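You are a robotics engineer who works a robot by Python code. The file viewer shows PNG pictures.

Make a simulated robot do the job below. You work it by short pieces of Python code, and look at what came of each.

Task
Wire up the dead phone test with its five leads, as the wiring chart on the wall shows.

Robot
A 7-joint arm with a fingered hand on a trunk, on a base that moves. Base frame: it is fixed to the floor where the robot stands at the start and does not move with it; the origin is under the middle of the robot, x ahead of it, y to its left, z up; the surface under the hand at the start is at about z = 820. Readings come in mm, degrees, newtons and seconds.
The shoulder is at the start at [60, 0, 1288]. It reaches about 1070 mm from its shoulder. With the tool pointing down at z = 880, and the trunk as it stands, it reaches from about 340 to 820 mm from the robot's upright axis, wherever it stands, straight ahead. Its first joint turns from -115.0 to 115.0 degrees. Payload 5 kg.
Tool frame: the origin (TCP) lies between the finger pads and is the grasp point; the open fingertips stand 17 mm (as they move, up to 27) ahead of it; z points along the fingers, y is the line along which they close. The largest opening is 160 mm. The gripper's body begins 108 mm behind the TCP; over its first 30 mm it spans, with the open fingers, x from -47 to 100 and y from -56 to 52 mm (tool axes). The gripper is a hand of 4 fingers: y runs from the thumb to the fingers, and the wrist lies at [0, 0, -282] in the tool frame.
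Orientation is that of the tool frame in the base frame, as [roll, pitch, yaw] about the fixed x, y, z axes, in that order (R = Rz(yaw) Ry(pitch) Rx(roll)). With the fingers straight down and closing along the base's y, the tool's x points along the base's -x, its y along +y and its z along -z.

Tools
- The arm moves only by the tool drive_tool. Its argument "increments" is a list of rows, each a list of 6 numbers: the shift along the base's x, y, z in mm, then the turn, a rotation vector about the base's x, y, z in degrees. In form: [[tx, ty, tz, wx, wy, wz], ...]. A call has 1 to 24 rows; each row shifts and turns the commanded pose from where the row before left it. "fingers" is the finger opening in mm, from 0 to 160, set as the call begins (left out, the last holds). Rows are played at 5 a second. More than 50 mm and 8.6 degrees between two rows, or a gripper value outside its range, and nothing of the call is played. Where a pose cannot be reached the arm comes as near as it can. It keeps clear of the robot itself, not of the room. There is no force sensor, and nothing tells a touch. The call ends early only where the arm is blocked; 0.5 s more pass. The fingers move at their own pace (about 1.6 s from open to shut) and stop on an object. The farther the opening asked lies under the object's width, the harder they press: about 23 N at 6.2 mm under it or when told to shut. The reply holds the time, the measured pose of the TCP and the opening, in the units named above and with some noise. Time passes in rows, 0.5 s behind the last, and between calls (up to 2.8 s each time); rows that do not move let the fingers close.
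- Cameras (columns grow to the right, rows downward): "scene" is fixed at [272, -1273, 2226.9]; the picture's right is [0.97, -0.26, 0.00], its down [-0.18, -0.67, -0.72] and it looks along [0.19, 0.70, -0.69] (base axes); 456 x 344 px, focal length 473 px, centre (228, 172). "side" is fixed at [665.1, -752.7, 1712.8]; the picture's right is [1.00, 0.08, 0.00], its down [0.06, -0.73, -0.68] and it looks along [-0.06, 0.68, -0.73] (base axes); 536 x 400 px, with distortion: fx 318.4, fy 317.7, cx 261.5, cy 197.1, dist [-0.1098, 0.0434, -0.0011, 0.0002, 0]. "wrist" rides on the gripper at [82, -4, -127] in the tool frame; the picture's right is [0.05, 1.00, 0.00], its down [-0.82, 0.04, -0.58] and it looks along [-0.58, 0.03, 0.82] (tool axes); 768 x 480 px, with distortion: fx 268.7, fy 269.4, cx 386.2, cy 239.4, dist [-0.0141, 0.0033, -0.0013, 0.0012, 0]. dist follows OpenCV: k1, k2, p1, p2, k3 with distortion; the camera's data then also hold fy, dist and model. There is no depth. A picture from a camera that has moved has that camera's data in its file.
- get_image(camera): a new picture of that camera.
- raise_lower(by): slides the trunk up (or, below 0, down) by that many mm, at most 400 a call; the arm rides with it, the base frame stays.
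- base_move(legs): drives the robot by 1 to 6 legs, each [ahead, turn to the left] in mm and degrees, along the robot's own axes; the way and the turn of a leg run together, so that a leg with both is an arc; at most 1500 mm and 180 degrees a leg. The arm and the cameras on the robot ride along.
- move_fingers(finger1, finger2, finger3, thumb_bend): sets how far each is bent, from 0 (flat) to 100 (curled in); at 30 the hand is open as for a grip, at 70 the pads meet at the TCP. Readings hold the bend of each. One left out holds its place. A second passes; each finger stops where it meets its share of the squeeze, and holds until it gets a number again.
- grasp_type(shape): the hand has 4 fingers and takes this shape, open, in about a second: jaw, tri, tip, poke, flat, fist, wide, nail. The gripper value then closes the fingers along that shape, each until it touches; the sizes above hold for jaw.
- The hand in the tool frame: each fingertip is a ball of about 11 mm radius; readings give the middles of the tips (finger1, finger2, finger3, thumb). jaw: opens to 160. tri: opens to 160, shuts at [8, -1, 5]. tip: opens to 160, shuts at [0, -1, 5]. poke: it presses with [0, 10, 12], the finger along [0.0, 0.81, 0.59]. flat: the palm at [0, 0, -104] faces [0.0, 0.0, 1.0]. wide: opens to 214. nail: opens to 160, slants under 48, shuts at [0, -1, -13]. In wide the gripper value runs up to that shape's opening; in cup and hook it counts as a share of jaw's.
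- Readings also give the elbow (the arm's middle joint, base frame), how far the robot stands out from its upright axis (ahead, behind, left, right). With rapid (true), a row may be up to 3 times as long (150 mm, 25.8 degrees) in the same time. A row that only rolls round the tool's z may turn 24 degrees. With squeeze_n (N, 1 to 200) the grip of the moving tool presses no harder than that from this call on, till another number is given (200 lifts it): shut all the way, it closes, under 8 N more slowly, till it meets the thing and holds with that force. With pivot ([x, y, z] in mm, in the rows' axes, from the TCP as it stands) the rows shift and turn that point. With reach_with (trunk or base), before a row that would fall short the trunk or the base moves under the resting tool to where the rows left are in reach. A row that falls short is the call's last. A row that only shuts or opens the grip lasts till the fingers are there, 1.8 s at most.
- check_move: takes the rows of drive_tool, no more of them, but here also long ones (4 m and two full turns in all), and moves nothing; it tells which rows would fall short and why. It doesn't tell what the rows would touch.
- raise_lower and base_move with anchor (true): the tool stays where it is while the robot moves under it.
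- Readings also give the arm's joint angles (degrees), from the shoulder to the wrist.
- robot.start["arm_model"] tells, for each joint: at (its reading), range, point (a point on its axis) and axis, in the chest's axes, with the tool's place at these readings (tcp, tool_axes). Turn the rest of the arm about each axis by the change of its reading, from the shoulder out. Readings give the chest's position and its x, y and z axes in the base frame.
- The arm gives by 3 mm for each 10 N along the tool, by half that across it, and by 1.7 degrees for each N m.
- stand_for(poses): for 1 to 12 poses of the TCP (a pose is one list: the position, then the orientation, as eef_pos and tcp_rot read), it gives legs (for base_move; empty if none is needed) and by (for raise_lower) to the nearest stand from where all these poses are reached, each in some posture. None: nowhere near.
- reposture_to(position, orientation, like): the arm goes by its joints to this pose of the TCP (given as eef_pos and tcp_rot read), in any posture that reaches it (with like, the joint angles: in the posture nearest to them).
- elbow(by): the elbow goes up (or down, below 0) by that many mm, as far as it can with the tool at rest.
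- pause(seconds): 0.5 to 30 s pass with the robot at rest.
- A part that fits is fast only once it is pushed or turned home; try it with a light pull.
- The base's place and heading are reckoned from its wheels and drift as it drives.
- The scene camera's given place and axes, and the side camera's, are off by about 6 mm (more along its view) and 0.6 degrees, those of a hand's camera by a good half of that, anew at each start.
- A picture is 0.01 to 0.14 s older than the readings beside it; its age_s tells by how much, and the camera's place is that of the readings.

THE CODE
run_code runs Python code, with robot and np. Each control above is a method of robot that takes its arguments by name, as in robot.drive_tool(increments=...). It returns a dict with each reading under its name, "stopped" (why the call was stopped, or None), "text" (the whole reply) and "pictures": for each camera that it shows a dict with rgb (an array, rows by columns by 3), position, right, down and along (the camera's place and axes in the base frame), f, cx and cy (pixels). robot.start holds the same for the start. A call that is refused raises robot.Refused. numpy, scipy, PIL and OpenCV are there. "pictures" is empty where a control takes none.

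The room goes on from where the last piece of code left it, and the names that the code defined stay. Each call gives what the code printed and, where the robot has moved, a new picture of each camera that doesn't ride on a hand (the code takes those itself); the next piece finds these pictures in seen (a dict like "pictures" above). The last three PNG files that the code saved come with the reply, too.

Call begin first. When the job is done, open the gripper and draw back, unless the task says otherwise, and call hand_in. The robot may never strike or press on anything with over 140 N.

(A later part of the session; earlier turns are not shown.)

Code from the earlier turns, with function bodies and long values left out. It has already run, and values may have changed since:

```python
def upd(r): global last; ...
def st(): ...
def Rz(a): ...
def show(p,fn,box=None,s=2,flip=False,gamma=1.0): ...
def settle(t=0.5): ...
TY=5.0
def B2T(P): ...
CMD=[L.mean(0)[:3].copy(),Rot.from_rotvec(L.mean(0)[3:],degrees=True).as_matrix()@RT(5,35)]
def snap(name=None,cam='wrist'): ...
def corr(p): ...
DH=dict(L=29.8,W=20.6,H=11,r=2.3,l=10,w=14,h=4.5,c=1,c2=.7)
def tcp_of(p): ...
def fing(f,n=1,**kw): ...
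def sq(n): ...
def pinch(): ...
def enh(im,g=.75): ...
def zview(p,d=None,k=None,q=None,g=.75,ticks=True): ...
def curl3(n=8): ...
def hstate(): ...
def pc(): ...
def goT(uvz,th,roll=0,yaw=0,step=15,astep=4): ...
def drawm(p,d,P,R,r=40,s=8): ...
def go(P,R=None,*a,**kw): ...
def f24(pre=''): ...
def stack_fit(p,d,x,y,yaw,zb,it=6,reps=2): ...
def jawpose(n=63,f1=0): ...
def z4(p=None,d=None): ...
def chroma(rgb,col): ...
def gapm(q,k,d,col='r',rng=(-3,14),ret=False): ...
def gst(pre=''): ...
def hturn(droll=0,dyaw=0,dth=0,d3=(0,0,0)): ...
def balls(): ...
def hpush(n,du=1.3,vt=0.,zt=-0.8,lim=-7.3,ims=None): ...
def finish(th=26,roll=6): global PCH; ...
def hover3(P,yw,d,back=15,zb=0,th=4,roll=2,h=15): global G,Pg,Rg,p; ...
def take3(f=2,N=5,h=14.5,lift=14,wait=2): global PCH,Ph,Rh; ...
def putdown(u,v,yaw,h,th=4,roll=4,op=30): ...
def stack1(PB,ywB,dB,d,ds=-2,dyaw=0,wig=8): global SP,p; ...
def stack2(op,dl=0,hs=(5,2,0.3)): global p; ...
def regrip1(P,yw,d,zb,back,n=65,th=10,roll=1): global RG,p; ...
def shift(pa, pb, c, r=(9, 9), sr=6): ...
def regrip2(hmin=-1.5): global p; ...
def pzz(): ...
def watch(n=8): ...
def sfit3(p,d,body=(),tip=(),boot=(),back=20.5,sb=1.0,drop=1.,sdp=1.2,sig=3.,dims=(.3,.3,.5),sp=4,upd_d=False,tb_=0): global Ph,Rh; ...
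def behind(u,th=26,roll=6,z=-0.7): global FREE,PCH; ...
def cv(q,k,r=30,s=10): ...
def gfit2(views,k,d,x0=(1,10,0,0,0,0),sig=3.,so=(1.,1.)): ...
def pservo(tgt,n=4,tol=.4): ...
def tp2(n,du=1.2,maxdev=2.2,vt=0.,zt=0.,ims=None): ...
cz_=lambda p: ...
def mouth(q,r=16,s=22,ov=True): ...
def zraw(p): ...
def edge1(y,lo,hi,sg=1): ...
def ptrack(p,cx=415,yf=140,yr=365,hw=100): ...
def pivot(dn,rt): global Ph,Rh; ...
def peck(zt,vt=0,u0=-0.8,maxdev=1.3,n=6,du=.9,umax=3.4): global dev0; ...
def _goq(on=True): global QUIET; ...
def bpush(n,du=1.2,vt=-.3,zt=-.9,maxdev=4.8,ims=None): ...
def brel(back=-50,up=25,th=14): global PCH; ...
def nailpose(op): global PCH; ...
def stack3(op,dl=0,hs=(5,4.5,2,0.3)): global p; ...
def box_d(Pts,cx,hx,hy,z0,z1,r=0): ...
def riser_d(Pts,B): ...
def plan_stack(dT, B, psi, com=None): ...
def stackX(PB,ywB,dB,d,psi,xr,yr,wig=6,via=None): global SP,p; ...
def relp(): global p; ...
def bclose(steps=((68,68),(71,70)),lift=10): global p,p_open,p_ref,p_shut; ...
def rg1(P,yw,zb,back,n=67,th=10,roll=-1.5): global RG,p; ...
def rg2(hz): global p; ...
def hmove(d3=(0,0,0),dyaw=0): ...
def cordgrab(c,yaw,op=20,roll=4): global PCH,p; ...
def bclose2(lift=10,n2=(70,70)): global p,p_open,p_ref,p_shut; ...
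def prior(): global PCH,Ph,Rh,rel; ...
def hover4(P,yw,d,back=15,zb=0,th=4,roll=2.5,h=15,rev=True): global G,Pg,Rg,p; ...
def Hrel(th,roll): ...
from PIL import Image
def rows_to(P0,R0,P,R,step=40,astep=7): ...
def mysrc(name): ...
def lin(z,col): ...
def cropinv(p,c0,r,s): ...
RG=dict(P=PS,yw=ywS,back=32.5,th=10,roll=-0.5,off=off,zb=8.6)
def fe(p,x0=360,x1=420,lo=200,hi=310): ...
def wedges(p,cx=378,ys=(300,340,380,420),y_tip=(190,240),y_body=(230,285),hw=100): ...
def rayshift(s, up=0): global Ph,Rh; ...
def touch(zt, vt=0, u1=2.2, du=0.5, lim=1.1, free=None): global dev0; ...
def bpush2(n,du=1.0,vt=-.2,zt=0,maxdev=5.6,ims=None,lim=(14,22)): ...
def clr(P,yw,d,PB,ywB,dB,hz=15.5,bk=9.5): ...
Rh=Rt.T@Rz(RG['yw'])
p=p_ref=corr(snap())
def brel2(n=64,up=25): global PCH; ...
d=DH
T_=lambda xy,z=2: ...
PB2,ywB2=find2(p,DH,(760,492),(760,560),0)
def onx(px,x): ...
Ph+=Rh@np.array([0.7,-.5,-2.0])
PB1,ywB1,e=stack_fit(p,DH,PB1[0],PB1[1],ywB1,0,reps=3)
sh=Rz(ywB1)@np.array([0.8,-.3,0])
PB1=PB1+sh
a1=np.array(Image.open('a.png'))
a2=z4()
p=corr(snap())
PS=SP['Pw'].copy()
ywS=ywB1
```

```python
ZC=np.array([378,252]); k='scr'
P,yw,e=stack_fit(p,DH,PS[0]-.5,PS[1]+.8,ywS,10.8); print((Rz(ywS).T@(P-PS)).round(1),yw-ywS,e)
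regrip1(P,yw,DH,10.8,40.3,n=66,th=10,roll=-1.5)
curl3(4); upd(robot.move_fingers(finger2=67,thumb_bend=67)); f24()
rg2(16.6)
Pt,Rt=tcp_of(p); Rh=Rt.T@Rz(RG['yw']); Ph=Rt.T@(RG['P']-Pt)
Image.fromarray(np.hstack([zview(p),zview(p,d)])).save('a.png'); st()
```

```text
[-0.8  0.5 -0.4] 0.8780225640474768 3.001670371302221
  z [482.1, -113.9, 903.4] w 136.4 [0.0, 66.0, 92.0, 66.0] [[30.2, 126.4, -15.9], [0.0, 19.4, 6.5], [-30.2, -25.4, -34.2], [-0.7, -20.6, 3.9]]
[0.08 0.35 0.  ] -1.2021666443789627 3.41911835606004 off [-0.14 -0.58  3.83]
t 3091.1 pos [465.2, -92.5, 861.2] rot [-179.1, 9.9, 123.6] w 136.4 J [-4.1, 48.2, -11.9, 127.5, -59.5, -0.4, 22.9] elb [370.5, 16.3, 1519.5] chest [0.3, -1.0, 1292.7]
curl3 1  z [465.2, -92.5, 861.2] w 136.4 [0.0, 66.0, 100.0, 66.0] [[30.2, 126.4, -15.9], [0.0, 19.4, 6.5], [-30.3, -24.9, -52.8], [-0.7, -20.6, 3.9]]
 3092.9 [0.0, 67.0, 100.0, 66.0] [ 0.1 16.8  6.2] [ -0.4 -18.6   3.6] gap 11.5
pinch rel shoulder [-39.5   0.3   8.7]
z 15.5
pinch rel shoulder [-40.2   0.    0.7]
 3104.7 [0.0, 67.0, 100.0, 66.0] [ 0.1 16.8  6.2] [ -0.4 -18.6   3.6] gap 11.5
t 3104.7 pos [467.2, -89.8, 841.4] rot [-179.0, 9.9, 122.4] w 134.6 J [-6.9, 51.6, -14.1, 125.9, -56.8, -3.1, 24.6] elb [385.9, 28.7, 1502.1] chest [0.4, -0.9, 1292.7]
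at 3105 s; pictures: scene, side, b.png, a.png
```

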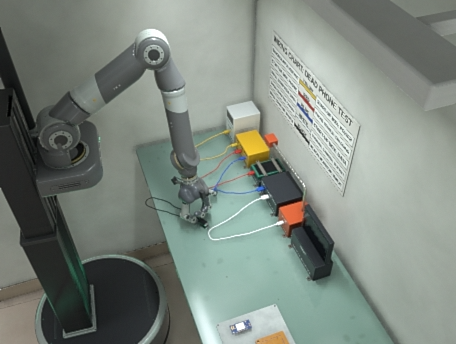

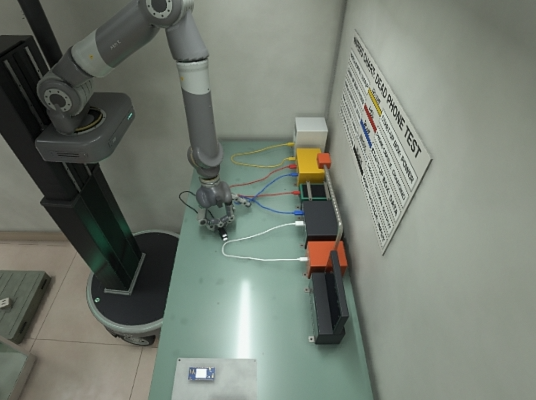

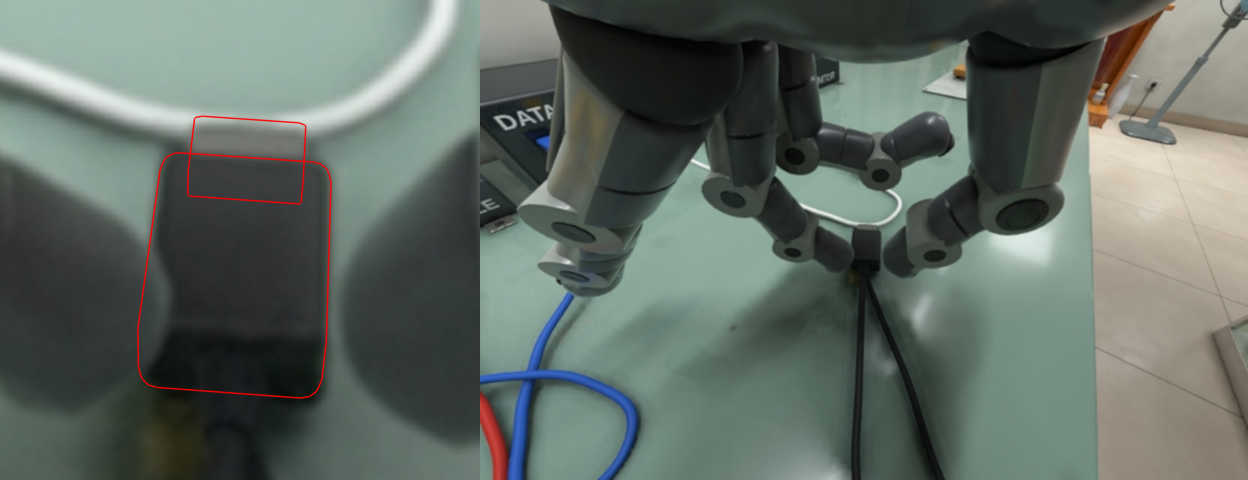

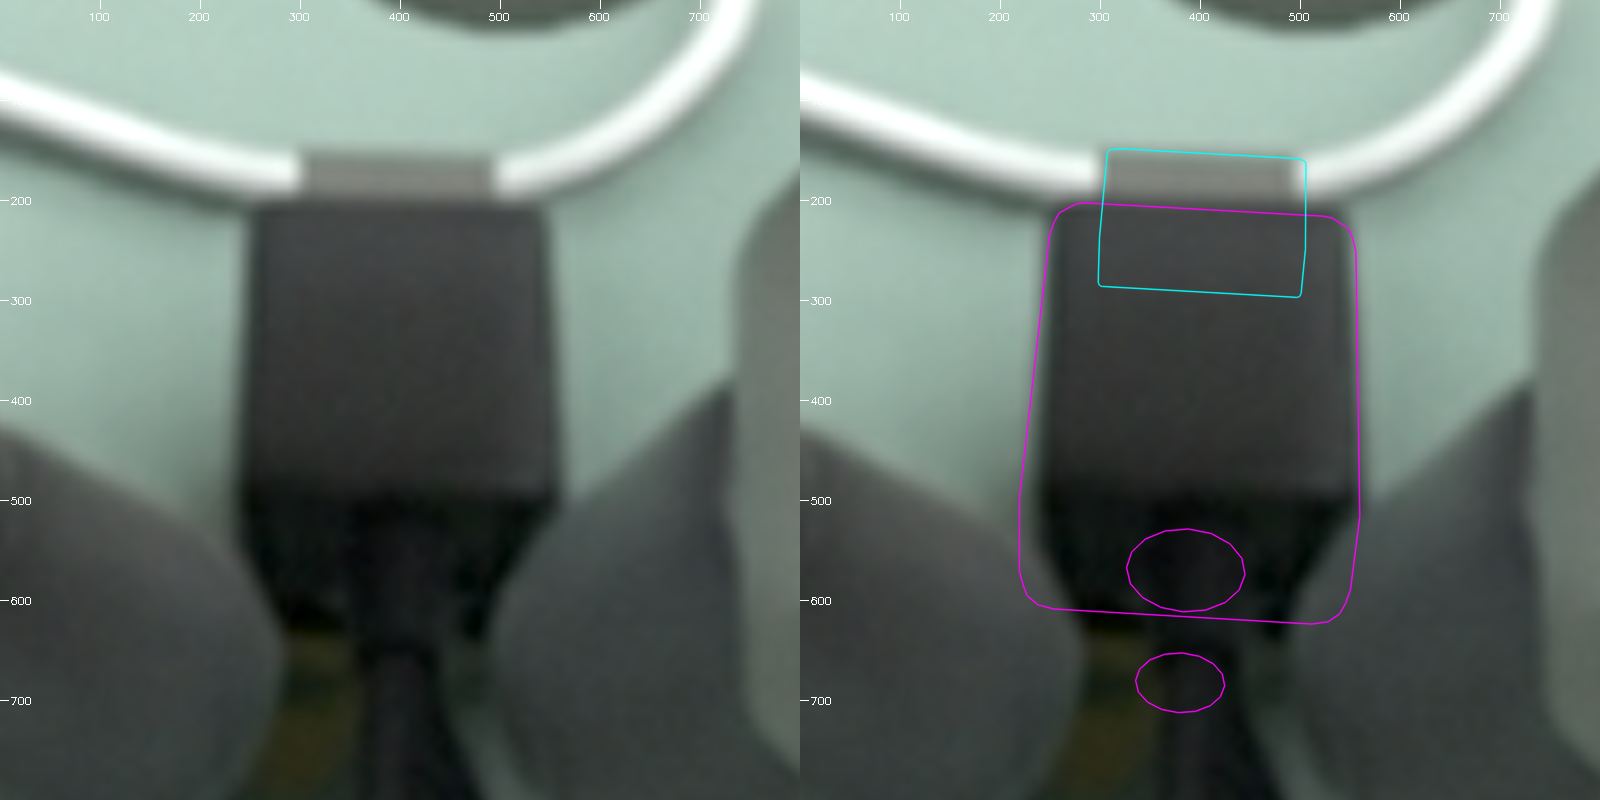

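```python
for n in ['hmove','bclose2','prior','sfit3','rayshift','ptrack','tgo','tst','zov','pivot','touch','bpush2','brel2','hand_for','rg2','regrip1','zview','gapm','pst','over','wedges','goT']:
    try:
        print(mysrc(n)[-1][1]); print()
    except Exception as e: print(n,'ERR',e)
```

```text
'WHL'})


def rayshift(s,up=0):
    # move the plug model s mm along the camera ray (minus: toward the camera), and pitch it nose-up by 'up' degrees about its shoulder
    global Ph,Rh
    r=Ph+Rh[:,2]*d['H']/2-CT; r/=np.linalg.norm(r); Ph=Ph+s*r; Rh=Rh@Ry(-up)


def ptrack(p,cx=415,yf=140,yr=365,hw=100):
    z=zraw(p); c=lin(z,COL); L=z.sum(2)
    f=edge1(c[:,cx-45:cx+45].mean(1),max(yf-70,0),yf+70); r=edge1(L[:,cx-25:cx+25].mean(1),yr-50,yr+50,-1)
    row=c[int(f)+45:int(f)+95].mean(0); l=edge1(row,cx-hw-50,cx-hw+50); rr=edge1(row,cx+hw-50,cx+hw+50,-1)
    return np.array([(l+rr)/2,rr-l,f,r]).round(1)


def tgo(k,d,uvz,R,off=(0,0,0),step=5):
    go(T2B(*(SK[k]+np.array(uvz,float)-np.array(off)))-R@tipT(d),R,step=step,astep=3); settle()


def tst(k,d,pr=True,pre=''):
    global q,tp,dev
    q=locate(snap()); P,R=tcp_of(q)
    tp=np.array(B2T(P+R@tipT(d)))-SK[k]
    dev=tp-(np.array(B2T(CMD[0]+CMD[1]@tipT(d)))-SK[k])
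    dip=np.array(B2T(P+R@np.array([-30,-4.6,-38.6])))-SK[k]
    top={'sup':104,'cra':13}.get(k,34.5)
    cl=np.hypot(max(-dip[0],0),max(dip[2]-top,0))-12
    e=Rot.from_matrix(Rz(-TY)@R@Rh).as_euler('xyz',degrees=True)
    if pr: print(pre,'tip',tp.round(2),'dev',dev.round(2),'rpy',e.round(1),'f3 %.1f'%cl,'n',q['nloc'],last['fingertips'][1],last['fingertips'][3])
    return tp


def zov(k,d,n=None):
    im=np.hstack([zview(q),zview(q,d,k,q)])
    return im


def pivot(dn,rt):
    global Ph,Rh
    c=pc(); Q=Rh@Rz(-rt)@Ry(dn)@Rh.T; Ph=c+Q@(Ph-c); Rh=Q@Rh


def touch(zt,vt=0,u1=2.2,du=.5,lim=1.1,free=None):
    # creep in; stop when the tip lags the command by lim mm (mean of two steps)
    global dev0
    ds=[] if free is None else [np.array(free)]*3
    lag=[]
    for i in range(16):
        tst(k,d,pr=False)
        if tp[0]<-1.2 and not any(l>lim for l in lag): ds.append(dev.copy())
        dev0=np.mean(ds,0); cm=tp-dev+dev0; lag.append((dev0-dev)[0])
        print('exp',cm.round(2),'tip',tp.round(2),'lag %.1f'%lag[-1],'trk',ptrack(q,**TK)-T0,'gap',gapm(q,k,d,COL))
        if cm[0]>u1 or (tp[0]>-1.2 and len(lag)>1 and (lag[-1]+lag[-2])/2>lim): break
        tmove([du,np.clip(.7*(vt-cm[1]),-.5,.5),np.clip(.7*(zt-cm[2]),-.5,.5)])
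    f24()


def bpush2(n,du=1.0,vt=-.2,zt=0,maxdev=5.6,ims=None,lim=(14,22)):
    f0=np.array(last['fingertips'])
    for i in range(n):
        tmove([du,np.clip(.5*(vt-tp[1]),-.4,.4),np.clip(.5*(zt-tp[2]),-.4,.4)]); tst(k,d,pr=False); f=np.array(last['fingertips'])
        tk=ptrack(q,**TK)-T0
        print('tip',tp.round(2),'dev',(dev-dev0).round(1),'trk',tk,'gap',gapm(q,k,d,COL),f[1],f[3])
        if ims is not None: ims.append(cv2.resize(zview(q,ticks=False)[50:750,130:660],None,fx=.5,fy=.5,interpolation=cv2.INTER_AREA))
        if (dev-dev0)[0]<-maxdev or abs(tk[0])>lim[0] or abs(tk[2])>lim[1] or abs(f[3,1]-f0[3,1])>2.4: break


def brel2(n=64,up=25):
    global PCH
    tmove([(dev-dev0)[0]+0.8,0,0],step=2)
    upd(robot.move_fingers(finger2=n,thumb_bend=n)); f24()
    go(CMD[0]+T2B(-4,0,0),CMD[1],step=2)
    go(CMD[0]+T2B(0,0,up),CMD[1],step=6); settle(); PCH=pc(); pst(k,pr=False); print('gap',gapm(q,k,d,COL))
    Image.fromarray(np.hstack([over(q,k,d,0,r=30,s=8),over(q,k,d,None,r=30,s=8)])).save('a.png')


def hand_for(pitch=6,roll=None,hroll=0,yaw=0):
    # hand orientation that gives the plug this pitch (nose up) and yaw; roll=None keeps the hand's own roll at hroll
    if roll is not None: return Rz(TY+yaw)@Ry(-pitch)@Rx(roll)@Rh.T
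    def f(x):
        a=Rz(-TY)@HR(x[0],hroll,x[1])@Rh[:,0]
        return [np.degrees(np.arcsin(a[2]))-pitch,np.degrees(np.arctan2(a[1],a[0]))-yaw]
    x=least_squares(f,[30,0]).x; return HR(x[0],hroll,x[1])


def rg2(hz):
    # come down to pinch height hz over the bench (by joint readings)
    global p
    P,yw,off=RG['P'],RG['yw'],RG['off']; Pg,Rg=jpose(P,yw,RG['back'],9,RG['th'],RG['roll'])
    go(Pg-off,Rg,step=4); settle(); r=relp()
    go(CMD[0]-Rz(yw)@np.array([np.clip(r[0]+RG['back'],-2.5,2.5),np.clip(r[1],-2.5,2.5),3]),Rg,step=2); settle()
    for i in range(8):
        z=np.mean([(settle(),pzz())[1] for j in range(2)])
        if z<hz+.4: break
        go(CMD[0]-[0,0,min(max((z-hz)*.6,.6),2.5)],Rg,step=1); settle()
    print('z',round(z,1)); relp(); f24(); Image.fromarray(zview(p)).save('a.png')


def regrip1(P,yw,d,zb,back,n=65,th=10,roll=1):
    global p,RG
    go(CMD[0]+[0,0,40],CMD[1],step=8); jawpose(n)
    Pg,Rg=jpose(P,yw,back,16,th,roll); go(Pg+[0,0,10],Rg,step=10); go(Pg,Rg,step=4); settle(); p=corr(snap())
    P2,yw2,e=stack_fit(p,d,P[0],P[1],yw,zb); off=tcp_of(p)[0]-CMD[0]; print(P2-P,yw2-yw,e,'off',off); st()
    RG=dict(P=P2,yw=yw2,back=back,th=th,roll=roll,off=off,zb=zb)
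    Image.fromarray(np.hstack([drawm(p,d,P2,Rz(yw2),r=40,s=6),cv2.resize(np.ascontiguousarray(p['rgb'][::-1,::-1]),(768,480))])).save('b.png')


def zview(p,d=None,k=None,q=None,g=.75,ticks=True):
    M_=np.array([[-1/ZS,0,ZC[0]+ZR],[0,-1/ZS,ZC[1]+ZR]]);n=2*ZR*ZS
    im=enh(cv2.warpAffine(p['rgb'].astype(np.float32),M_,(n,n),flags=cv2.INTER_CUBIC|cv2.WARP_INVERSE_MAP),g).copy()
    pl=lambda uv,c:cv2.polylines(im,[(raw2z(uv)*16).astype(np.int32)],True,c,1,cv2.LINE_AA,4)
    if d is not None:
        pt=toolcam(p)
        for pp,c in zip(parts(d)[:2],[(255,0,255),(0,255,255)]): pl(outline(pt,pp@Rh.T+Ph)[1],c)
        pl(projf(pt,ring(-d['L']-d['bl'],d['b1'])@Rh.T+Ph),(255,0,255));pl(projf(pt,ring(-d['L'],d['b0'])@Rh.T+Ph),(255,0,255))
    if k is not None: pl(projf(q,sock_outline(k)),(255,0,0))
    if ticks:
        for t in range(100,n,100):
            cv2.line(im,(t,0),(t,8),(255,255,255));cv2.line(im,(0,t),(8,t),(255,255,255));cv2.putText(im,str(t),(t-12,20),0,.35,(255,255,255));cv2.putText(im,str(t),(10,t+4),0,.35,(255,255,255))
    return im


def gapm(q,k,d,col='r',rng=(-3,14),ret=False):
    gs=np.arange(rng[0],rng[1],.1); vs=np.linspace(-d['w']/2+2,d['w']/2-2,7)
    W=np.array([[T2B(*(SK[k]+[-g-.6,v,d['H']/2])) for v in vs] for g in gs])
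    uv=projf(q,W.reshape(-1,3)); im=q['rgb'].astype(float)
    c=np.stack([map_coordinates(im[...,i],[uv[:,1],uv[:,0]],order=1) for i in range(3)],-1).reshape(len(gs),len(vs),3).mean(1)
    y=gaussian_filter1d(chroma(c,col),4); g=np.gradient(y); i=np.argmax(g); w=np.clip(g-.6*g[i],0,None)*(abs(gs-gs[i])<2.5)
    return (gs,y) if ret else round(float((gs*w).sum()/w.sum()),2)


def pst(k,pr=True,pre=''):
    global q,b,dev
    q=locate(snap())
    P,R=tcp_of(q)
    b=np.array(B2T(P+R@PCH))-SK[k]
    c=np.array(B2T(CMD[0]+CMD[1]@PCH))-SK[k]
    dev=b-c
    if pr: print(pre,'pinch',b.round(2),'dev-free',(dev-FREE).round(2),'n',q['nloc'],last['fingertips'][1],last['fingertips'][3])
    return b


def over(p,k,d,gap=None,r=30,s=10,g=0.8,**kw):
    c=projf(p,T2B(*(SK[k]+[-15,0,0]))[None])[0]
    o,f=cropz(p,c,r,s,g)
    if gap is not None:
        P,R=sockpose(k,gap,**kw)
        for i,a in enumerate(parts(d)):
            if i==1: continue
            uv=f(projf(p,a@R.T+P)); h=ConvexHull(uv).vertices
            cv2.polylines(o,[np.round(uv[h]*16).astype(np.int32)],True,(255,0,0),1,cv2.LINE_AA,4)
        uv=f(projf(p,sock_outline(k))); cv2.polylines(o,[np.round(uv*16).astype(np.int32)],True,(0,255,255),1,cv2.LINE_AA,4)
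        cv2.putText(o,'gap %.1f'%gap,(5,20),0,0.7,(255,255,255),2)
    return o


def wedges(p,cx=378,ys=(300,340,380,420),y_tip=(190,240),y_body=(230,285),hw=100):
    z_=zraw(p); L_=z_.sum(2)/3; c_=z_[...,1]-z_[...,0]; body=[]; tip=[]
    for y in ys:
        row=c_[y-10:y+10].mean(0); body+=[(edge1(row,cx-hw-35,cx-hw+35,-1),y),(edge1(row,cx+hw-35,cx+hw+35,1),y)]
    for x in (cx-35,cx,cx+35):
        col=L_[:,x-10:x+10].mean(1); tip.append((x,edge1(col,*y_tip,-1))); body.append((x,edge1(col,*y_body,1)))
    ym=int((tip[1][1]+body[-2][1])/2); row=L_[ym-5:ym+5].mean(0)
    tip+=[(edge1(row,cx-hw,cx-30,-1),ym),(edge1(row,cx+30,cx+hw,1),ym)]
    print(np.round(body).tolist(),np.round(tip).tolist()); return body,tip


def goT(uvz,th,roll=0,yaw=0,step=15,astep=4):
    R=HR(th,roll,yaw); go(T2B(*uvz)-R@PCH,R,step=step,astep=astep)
at 3105 s; pictures: none, as the robot has not moved
```

```python
for n in ['hmove','bclose2','prior','sfit3','relp','pzz','f24','curl3','zraw','lin','edge1','raw2z']:
    try:
        print(mysrc(n)[-1][1]); print()
    except Exception as e: print(n,'ERR',e)
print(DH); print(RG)
p=corr(snap()); Image.fromarray(zview(p)).save('a.png'); show(p,'w.png',None,2,True)
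```

```text
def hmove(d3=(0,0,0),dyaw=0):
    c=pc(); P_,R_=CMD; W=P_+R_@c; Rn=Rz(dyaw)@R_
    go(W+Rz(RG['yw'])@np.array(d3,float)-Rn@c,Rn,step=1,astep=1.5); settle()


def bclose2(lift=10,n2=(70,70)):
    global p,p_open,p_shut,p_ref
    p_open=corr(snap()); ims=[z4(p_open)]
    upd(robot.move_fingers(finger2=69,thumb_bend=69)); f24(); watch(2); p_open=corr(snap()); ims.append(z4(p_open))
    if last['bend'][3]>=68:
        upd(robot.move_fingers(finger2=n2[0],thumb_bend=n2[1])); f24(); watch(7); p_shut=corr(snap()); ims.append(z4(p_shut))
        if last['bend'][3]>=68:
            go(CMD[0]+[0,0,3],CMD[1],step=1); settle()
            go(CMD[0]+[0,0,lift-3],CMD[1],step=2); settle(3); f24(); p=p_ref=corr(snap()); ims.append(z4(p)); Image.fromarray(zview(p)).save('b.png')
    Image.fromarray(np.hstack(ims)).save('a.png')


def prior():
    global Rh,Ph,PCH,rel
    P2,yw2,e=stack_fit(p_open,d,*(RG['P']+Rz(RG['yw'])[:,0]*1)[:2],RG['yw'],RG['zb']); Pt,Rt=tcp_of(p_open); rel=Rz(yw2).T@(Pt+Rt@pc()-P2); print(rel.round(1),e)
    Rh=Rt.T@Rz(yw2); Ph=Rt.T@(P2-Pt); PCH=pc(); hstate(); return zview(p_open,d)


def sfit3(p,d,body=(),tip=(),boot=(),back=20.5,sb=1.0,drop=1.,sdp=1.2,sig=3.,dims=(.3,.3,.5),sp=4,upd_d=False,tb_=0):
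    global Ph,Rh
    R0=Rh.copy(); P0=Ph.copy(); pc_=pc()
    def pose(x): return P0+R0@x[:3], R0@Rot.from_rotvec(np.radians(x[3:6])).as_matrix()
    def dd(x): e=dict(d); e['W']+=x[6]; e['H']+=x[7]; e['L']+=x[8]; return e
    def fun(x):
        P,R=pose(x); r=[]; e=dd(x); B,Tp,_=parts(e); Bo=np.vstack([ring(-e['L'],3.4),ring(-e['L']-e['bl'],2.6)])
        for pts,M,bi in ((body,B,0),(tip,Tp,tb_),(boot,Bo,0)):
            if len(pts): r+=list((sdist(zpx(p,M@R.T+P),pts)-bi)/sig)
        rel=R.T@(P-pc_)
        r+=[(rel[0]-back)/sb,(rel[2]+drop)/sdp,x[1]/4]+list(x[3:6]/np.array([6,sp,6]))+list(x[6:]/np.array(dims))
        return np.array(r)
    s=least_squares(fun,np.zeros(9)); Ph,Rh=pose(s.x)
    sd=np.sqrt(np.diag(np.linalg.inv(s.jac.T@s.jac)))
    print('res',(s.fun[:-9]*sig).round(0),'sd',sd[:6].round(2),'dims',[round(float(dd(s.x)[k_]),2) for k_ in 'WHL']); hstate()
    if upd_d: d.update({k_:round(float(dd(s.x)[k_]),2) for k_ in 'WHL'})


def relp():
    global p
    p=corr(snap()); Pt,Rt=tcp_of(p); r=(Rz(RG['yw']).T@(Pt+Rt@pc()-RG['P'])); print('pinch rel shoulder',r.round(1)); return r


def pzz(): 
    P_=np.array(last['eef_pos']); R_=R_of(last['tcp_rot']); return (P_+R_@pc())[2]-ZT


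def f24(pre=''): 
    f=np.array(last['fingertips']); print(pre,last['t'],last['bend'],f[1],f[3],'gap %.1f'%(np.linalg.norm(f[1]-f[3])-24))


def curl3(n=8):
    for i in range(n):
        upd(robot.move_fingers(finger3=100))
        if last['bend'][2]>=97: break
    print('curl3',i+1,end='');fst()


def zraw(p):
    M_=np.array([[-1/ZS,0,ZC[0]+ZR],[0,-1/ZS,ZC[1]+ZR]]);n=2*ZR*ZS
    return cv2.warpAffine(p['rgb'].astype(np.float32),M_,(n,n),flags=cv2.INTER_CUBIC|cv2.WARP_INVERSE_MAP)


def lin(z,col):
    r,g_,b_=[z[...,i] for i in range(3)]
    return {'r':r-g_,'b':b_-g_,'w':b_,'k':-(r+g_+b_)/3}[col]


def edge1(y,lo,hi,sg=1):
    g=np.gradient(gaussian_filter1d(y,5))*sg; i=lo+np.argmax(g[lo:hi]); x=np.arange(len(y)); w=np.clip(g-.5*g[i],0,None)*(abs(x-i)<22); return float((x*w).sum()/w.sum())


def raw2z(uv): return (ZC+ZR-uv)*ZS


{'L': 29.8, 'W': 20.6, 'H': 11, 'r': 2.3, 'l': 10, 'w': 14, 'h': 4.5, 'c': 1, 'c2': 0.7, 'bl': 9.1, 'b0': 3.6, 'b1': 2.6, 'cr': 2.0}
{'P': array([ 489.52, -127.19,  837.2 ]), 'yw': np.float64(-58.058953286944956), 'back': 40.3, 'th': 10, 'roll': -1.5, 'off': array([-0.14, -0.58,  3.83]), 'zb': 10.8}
at 3105 s; pictures: a.png, w.png
```

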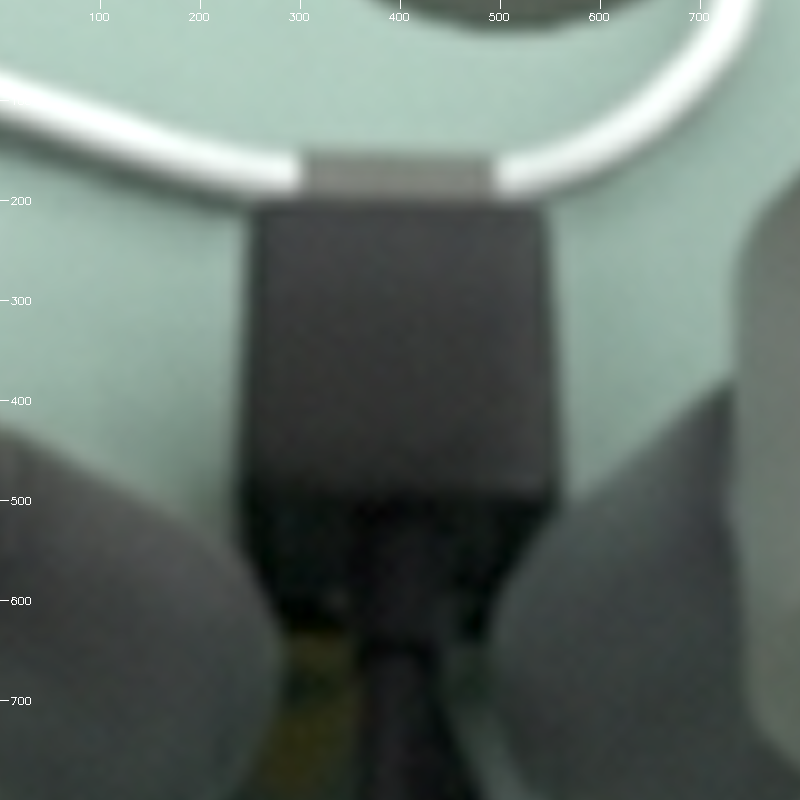

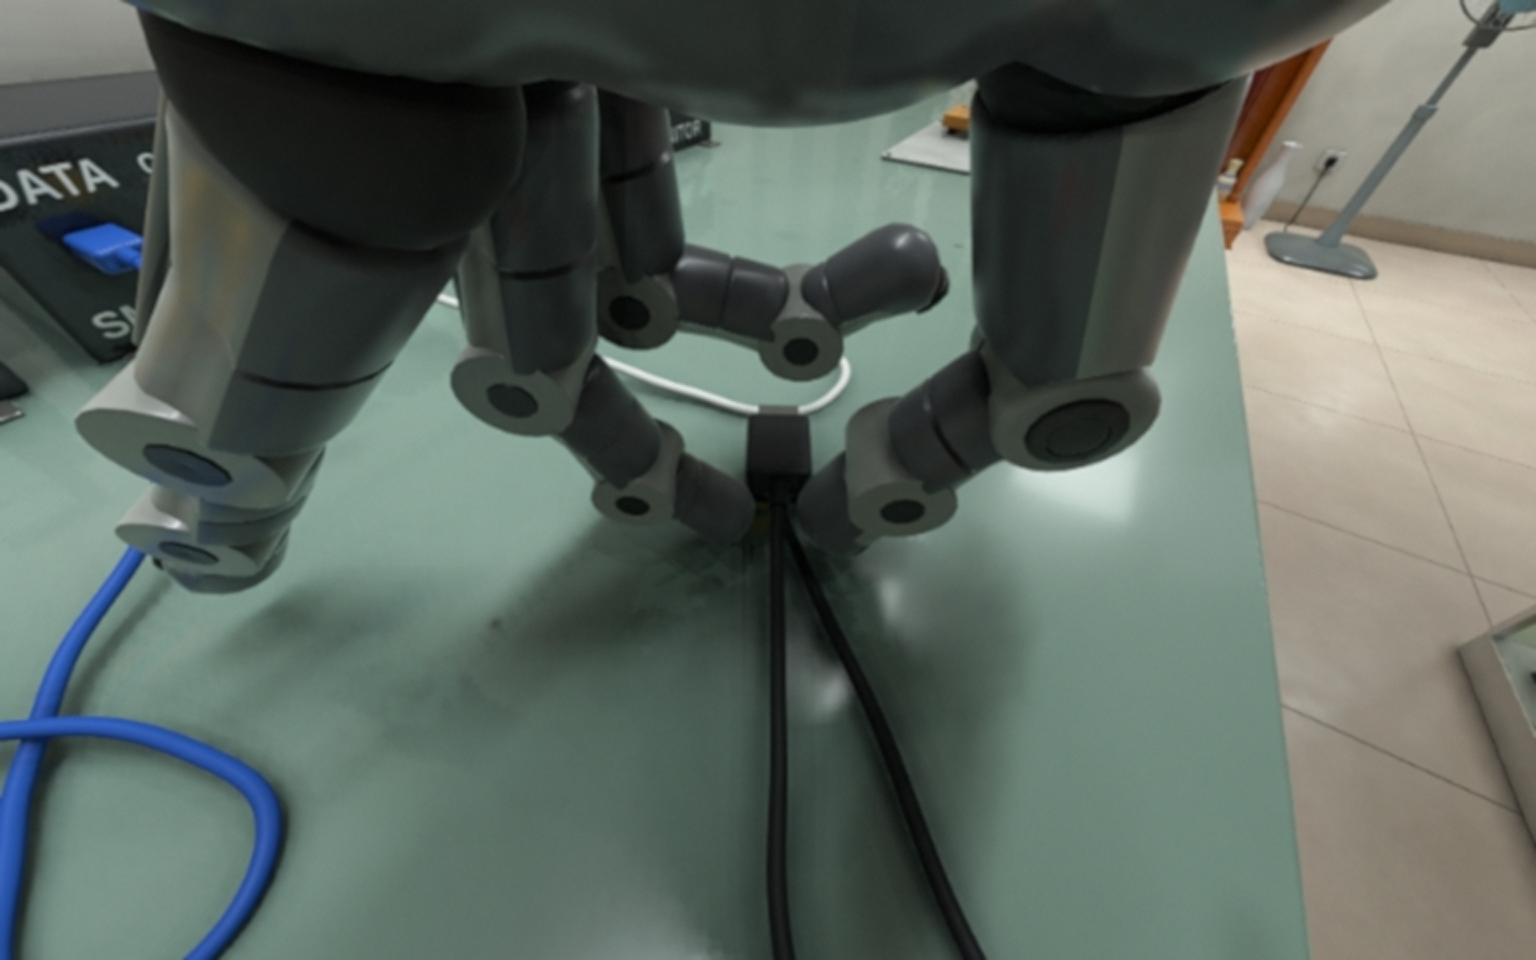

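```python
hmove((0.5,-0.5,0),dyaw=2); settle(); print(pzz()); relp(); f24()
P2,yw2,e=stack_fit(p,d,*(RG['P']+Rz(RG['yw'])[:,0]*1)[:2],RG['yw'],RG['zb']); Pt,Rt=tcp_of(p); print(Rz(yw2).T@(Pt+Rt@pc()-P2),yw2,e)
Rh=Rt.T@Rz(yw2); Ph=Rt.T@(P2-Pt); hstate()
Image.fromarray(np.hstack([zview(p,g=.5),zview(p,d,g=.5)])).save('a.png')
```

```text
15.497752073096422
pinch rel shoulder [-37.9  -0.9  -0.6]
 3106.4 [0.0, 67.0, 100.0, 66.0] [ 0.1 16.8  6.2] [ -0.4 -18.6   3.6] gap 11.5
[-38.99   0.52  -0.57] -56.070480651503786 3.134330337724552
shoulder rel pinch [38.99 -0.52  0.57] hand tilt,roll,yaw rel plug [ 9.98 -1.05  0.17]
at 3106 s; pictures: scene, side, a.png
```

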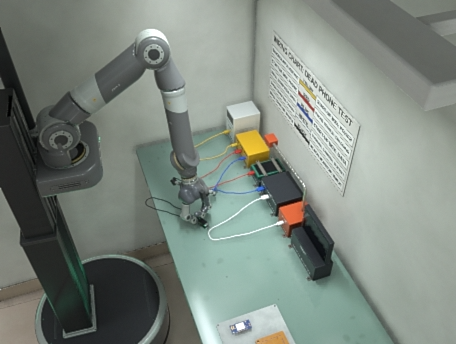

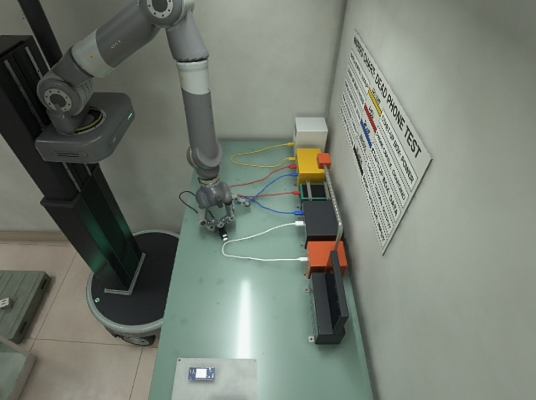

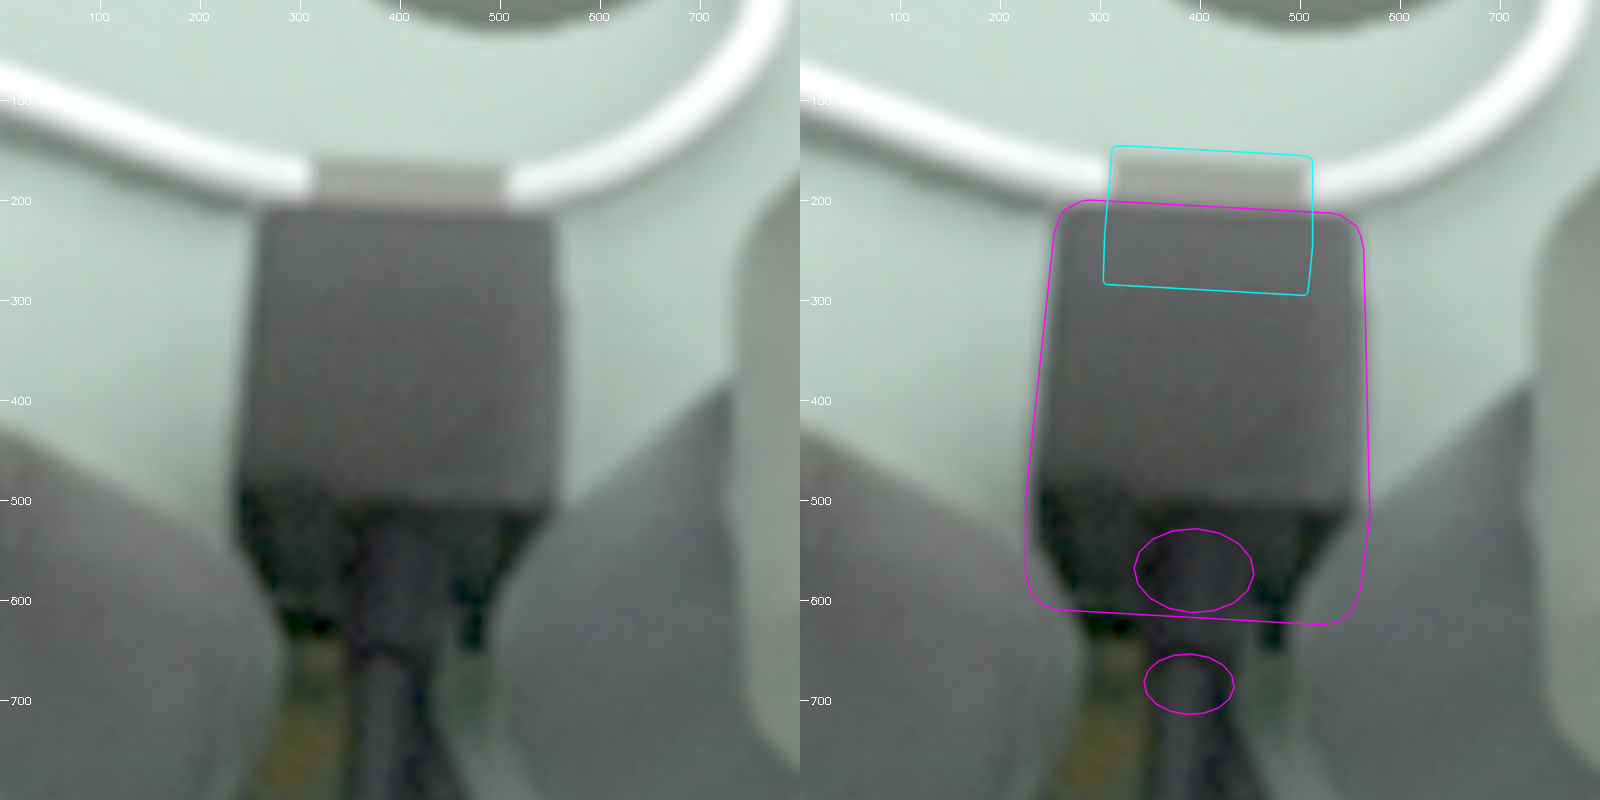

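```python
bclose2()
```

```text
3107.3 [0.0, 69.0, 100.0, 68.0] [ 0.5 12.8  6.3] [  0.2 -15.7   4. ] gap 4.6
(12.8 6.3|-15.7 4.0) (12.8 6.3|-15.7 4.0) [0.0, 69.0, 100.0, 68.0]
 3109.6 [0.0, 69.0, 100.0, 70.0] [-0.3 11.1  7.4] [ -0.4 -13.2   4.6] gap 0.5
(11.1 7.4|-13.2 4.6) (11.1 7.4|-13.2 4.6) (11.1 7.4|-13.2 4.6) (11.1 7.4|-13.2 4.6) (11.1 7.4|-13.2 4.6) (11.1 7.4|-13.2 4.6) (11.1 7.4|-13.2 4.6) [0.0, 69.0, 100.0, 70.0]
 3118.8 [0.0, 69.0, 100.0, 70.0] [-0.3 11.1  7.4] [ -0.4 -13.2   4.6] gap 0.5
at 3119 s; pictures: scene, side, b.png, a.png
```

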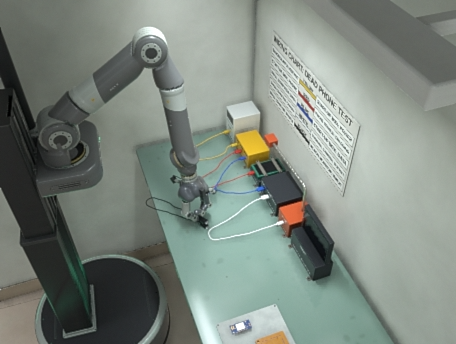

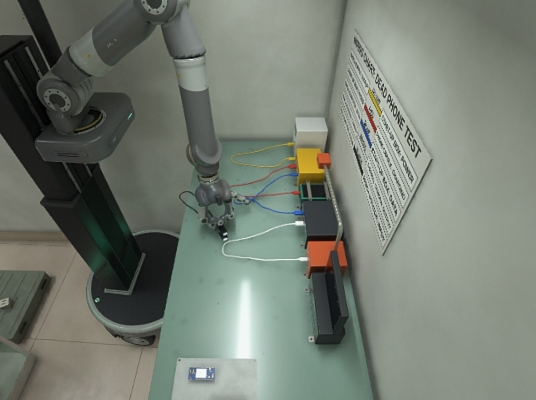

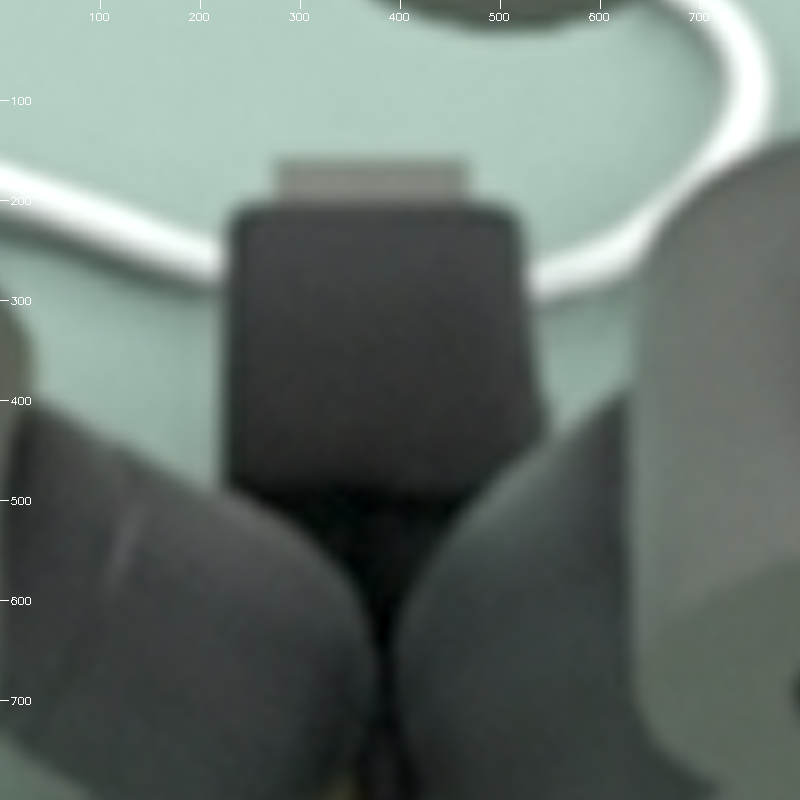

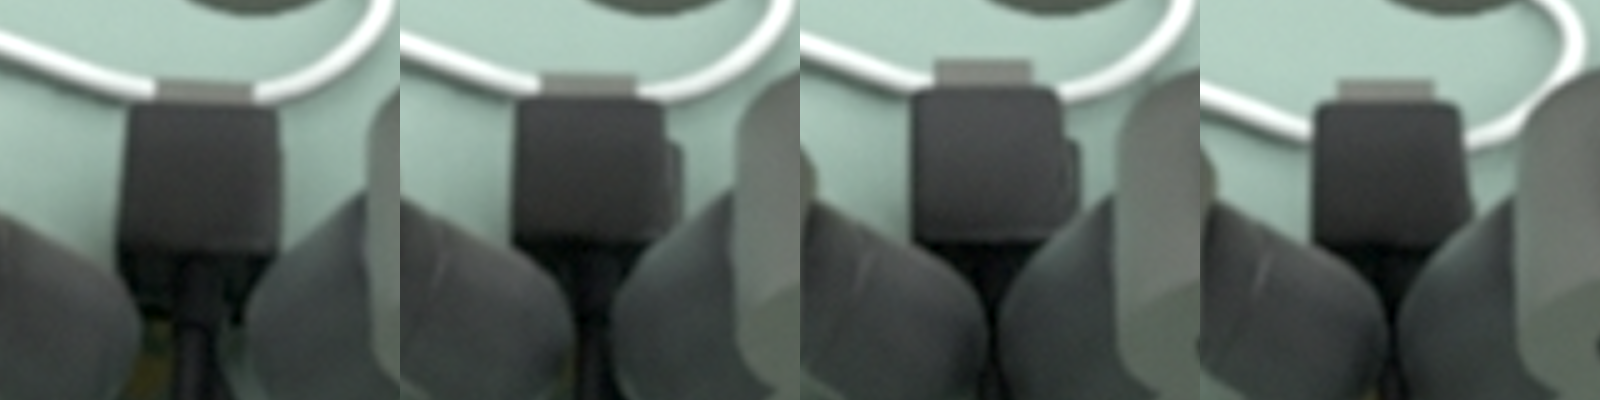

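```python
im0=prior()
ims=[z4(p_ref)]
go(CMD[0]+[0,0,15],CMD[1],step=3); settle(3); p=corr(snap()); ims.append(z4(p))
go(CMD[0]+[0,0,20],CMD[1],step=4); settle(3); p=corr(snap()); ims.append(z4(p))
settle(10); p=corr(snap()); ims.append(z4(p)); f24()
Image.fromarray(np.hstack(ims)).save('a.png'); Image.fromarray(np.hstack([im0,zview(p,d,g=.6)])).save('b.png'); show(p,'w.png',None,2,True)
```

```text
[-40.    0.   -1.6] 3.457890577271061
shoulder rel pinch [39.96 -0.05  1.62] hand tilt,roll,yaw rel plug [ 9.98 -1.05 -2.27]
 3137.7 [0.0, 69.0, 100.0, 70.0] [-0.3 11.1  7.4] [ -0.4 -13.2   4.6] gap 0.5
at 3138 s; pictures: scene, side, a.png, b.png, w.png
```

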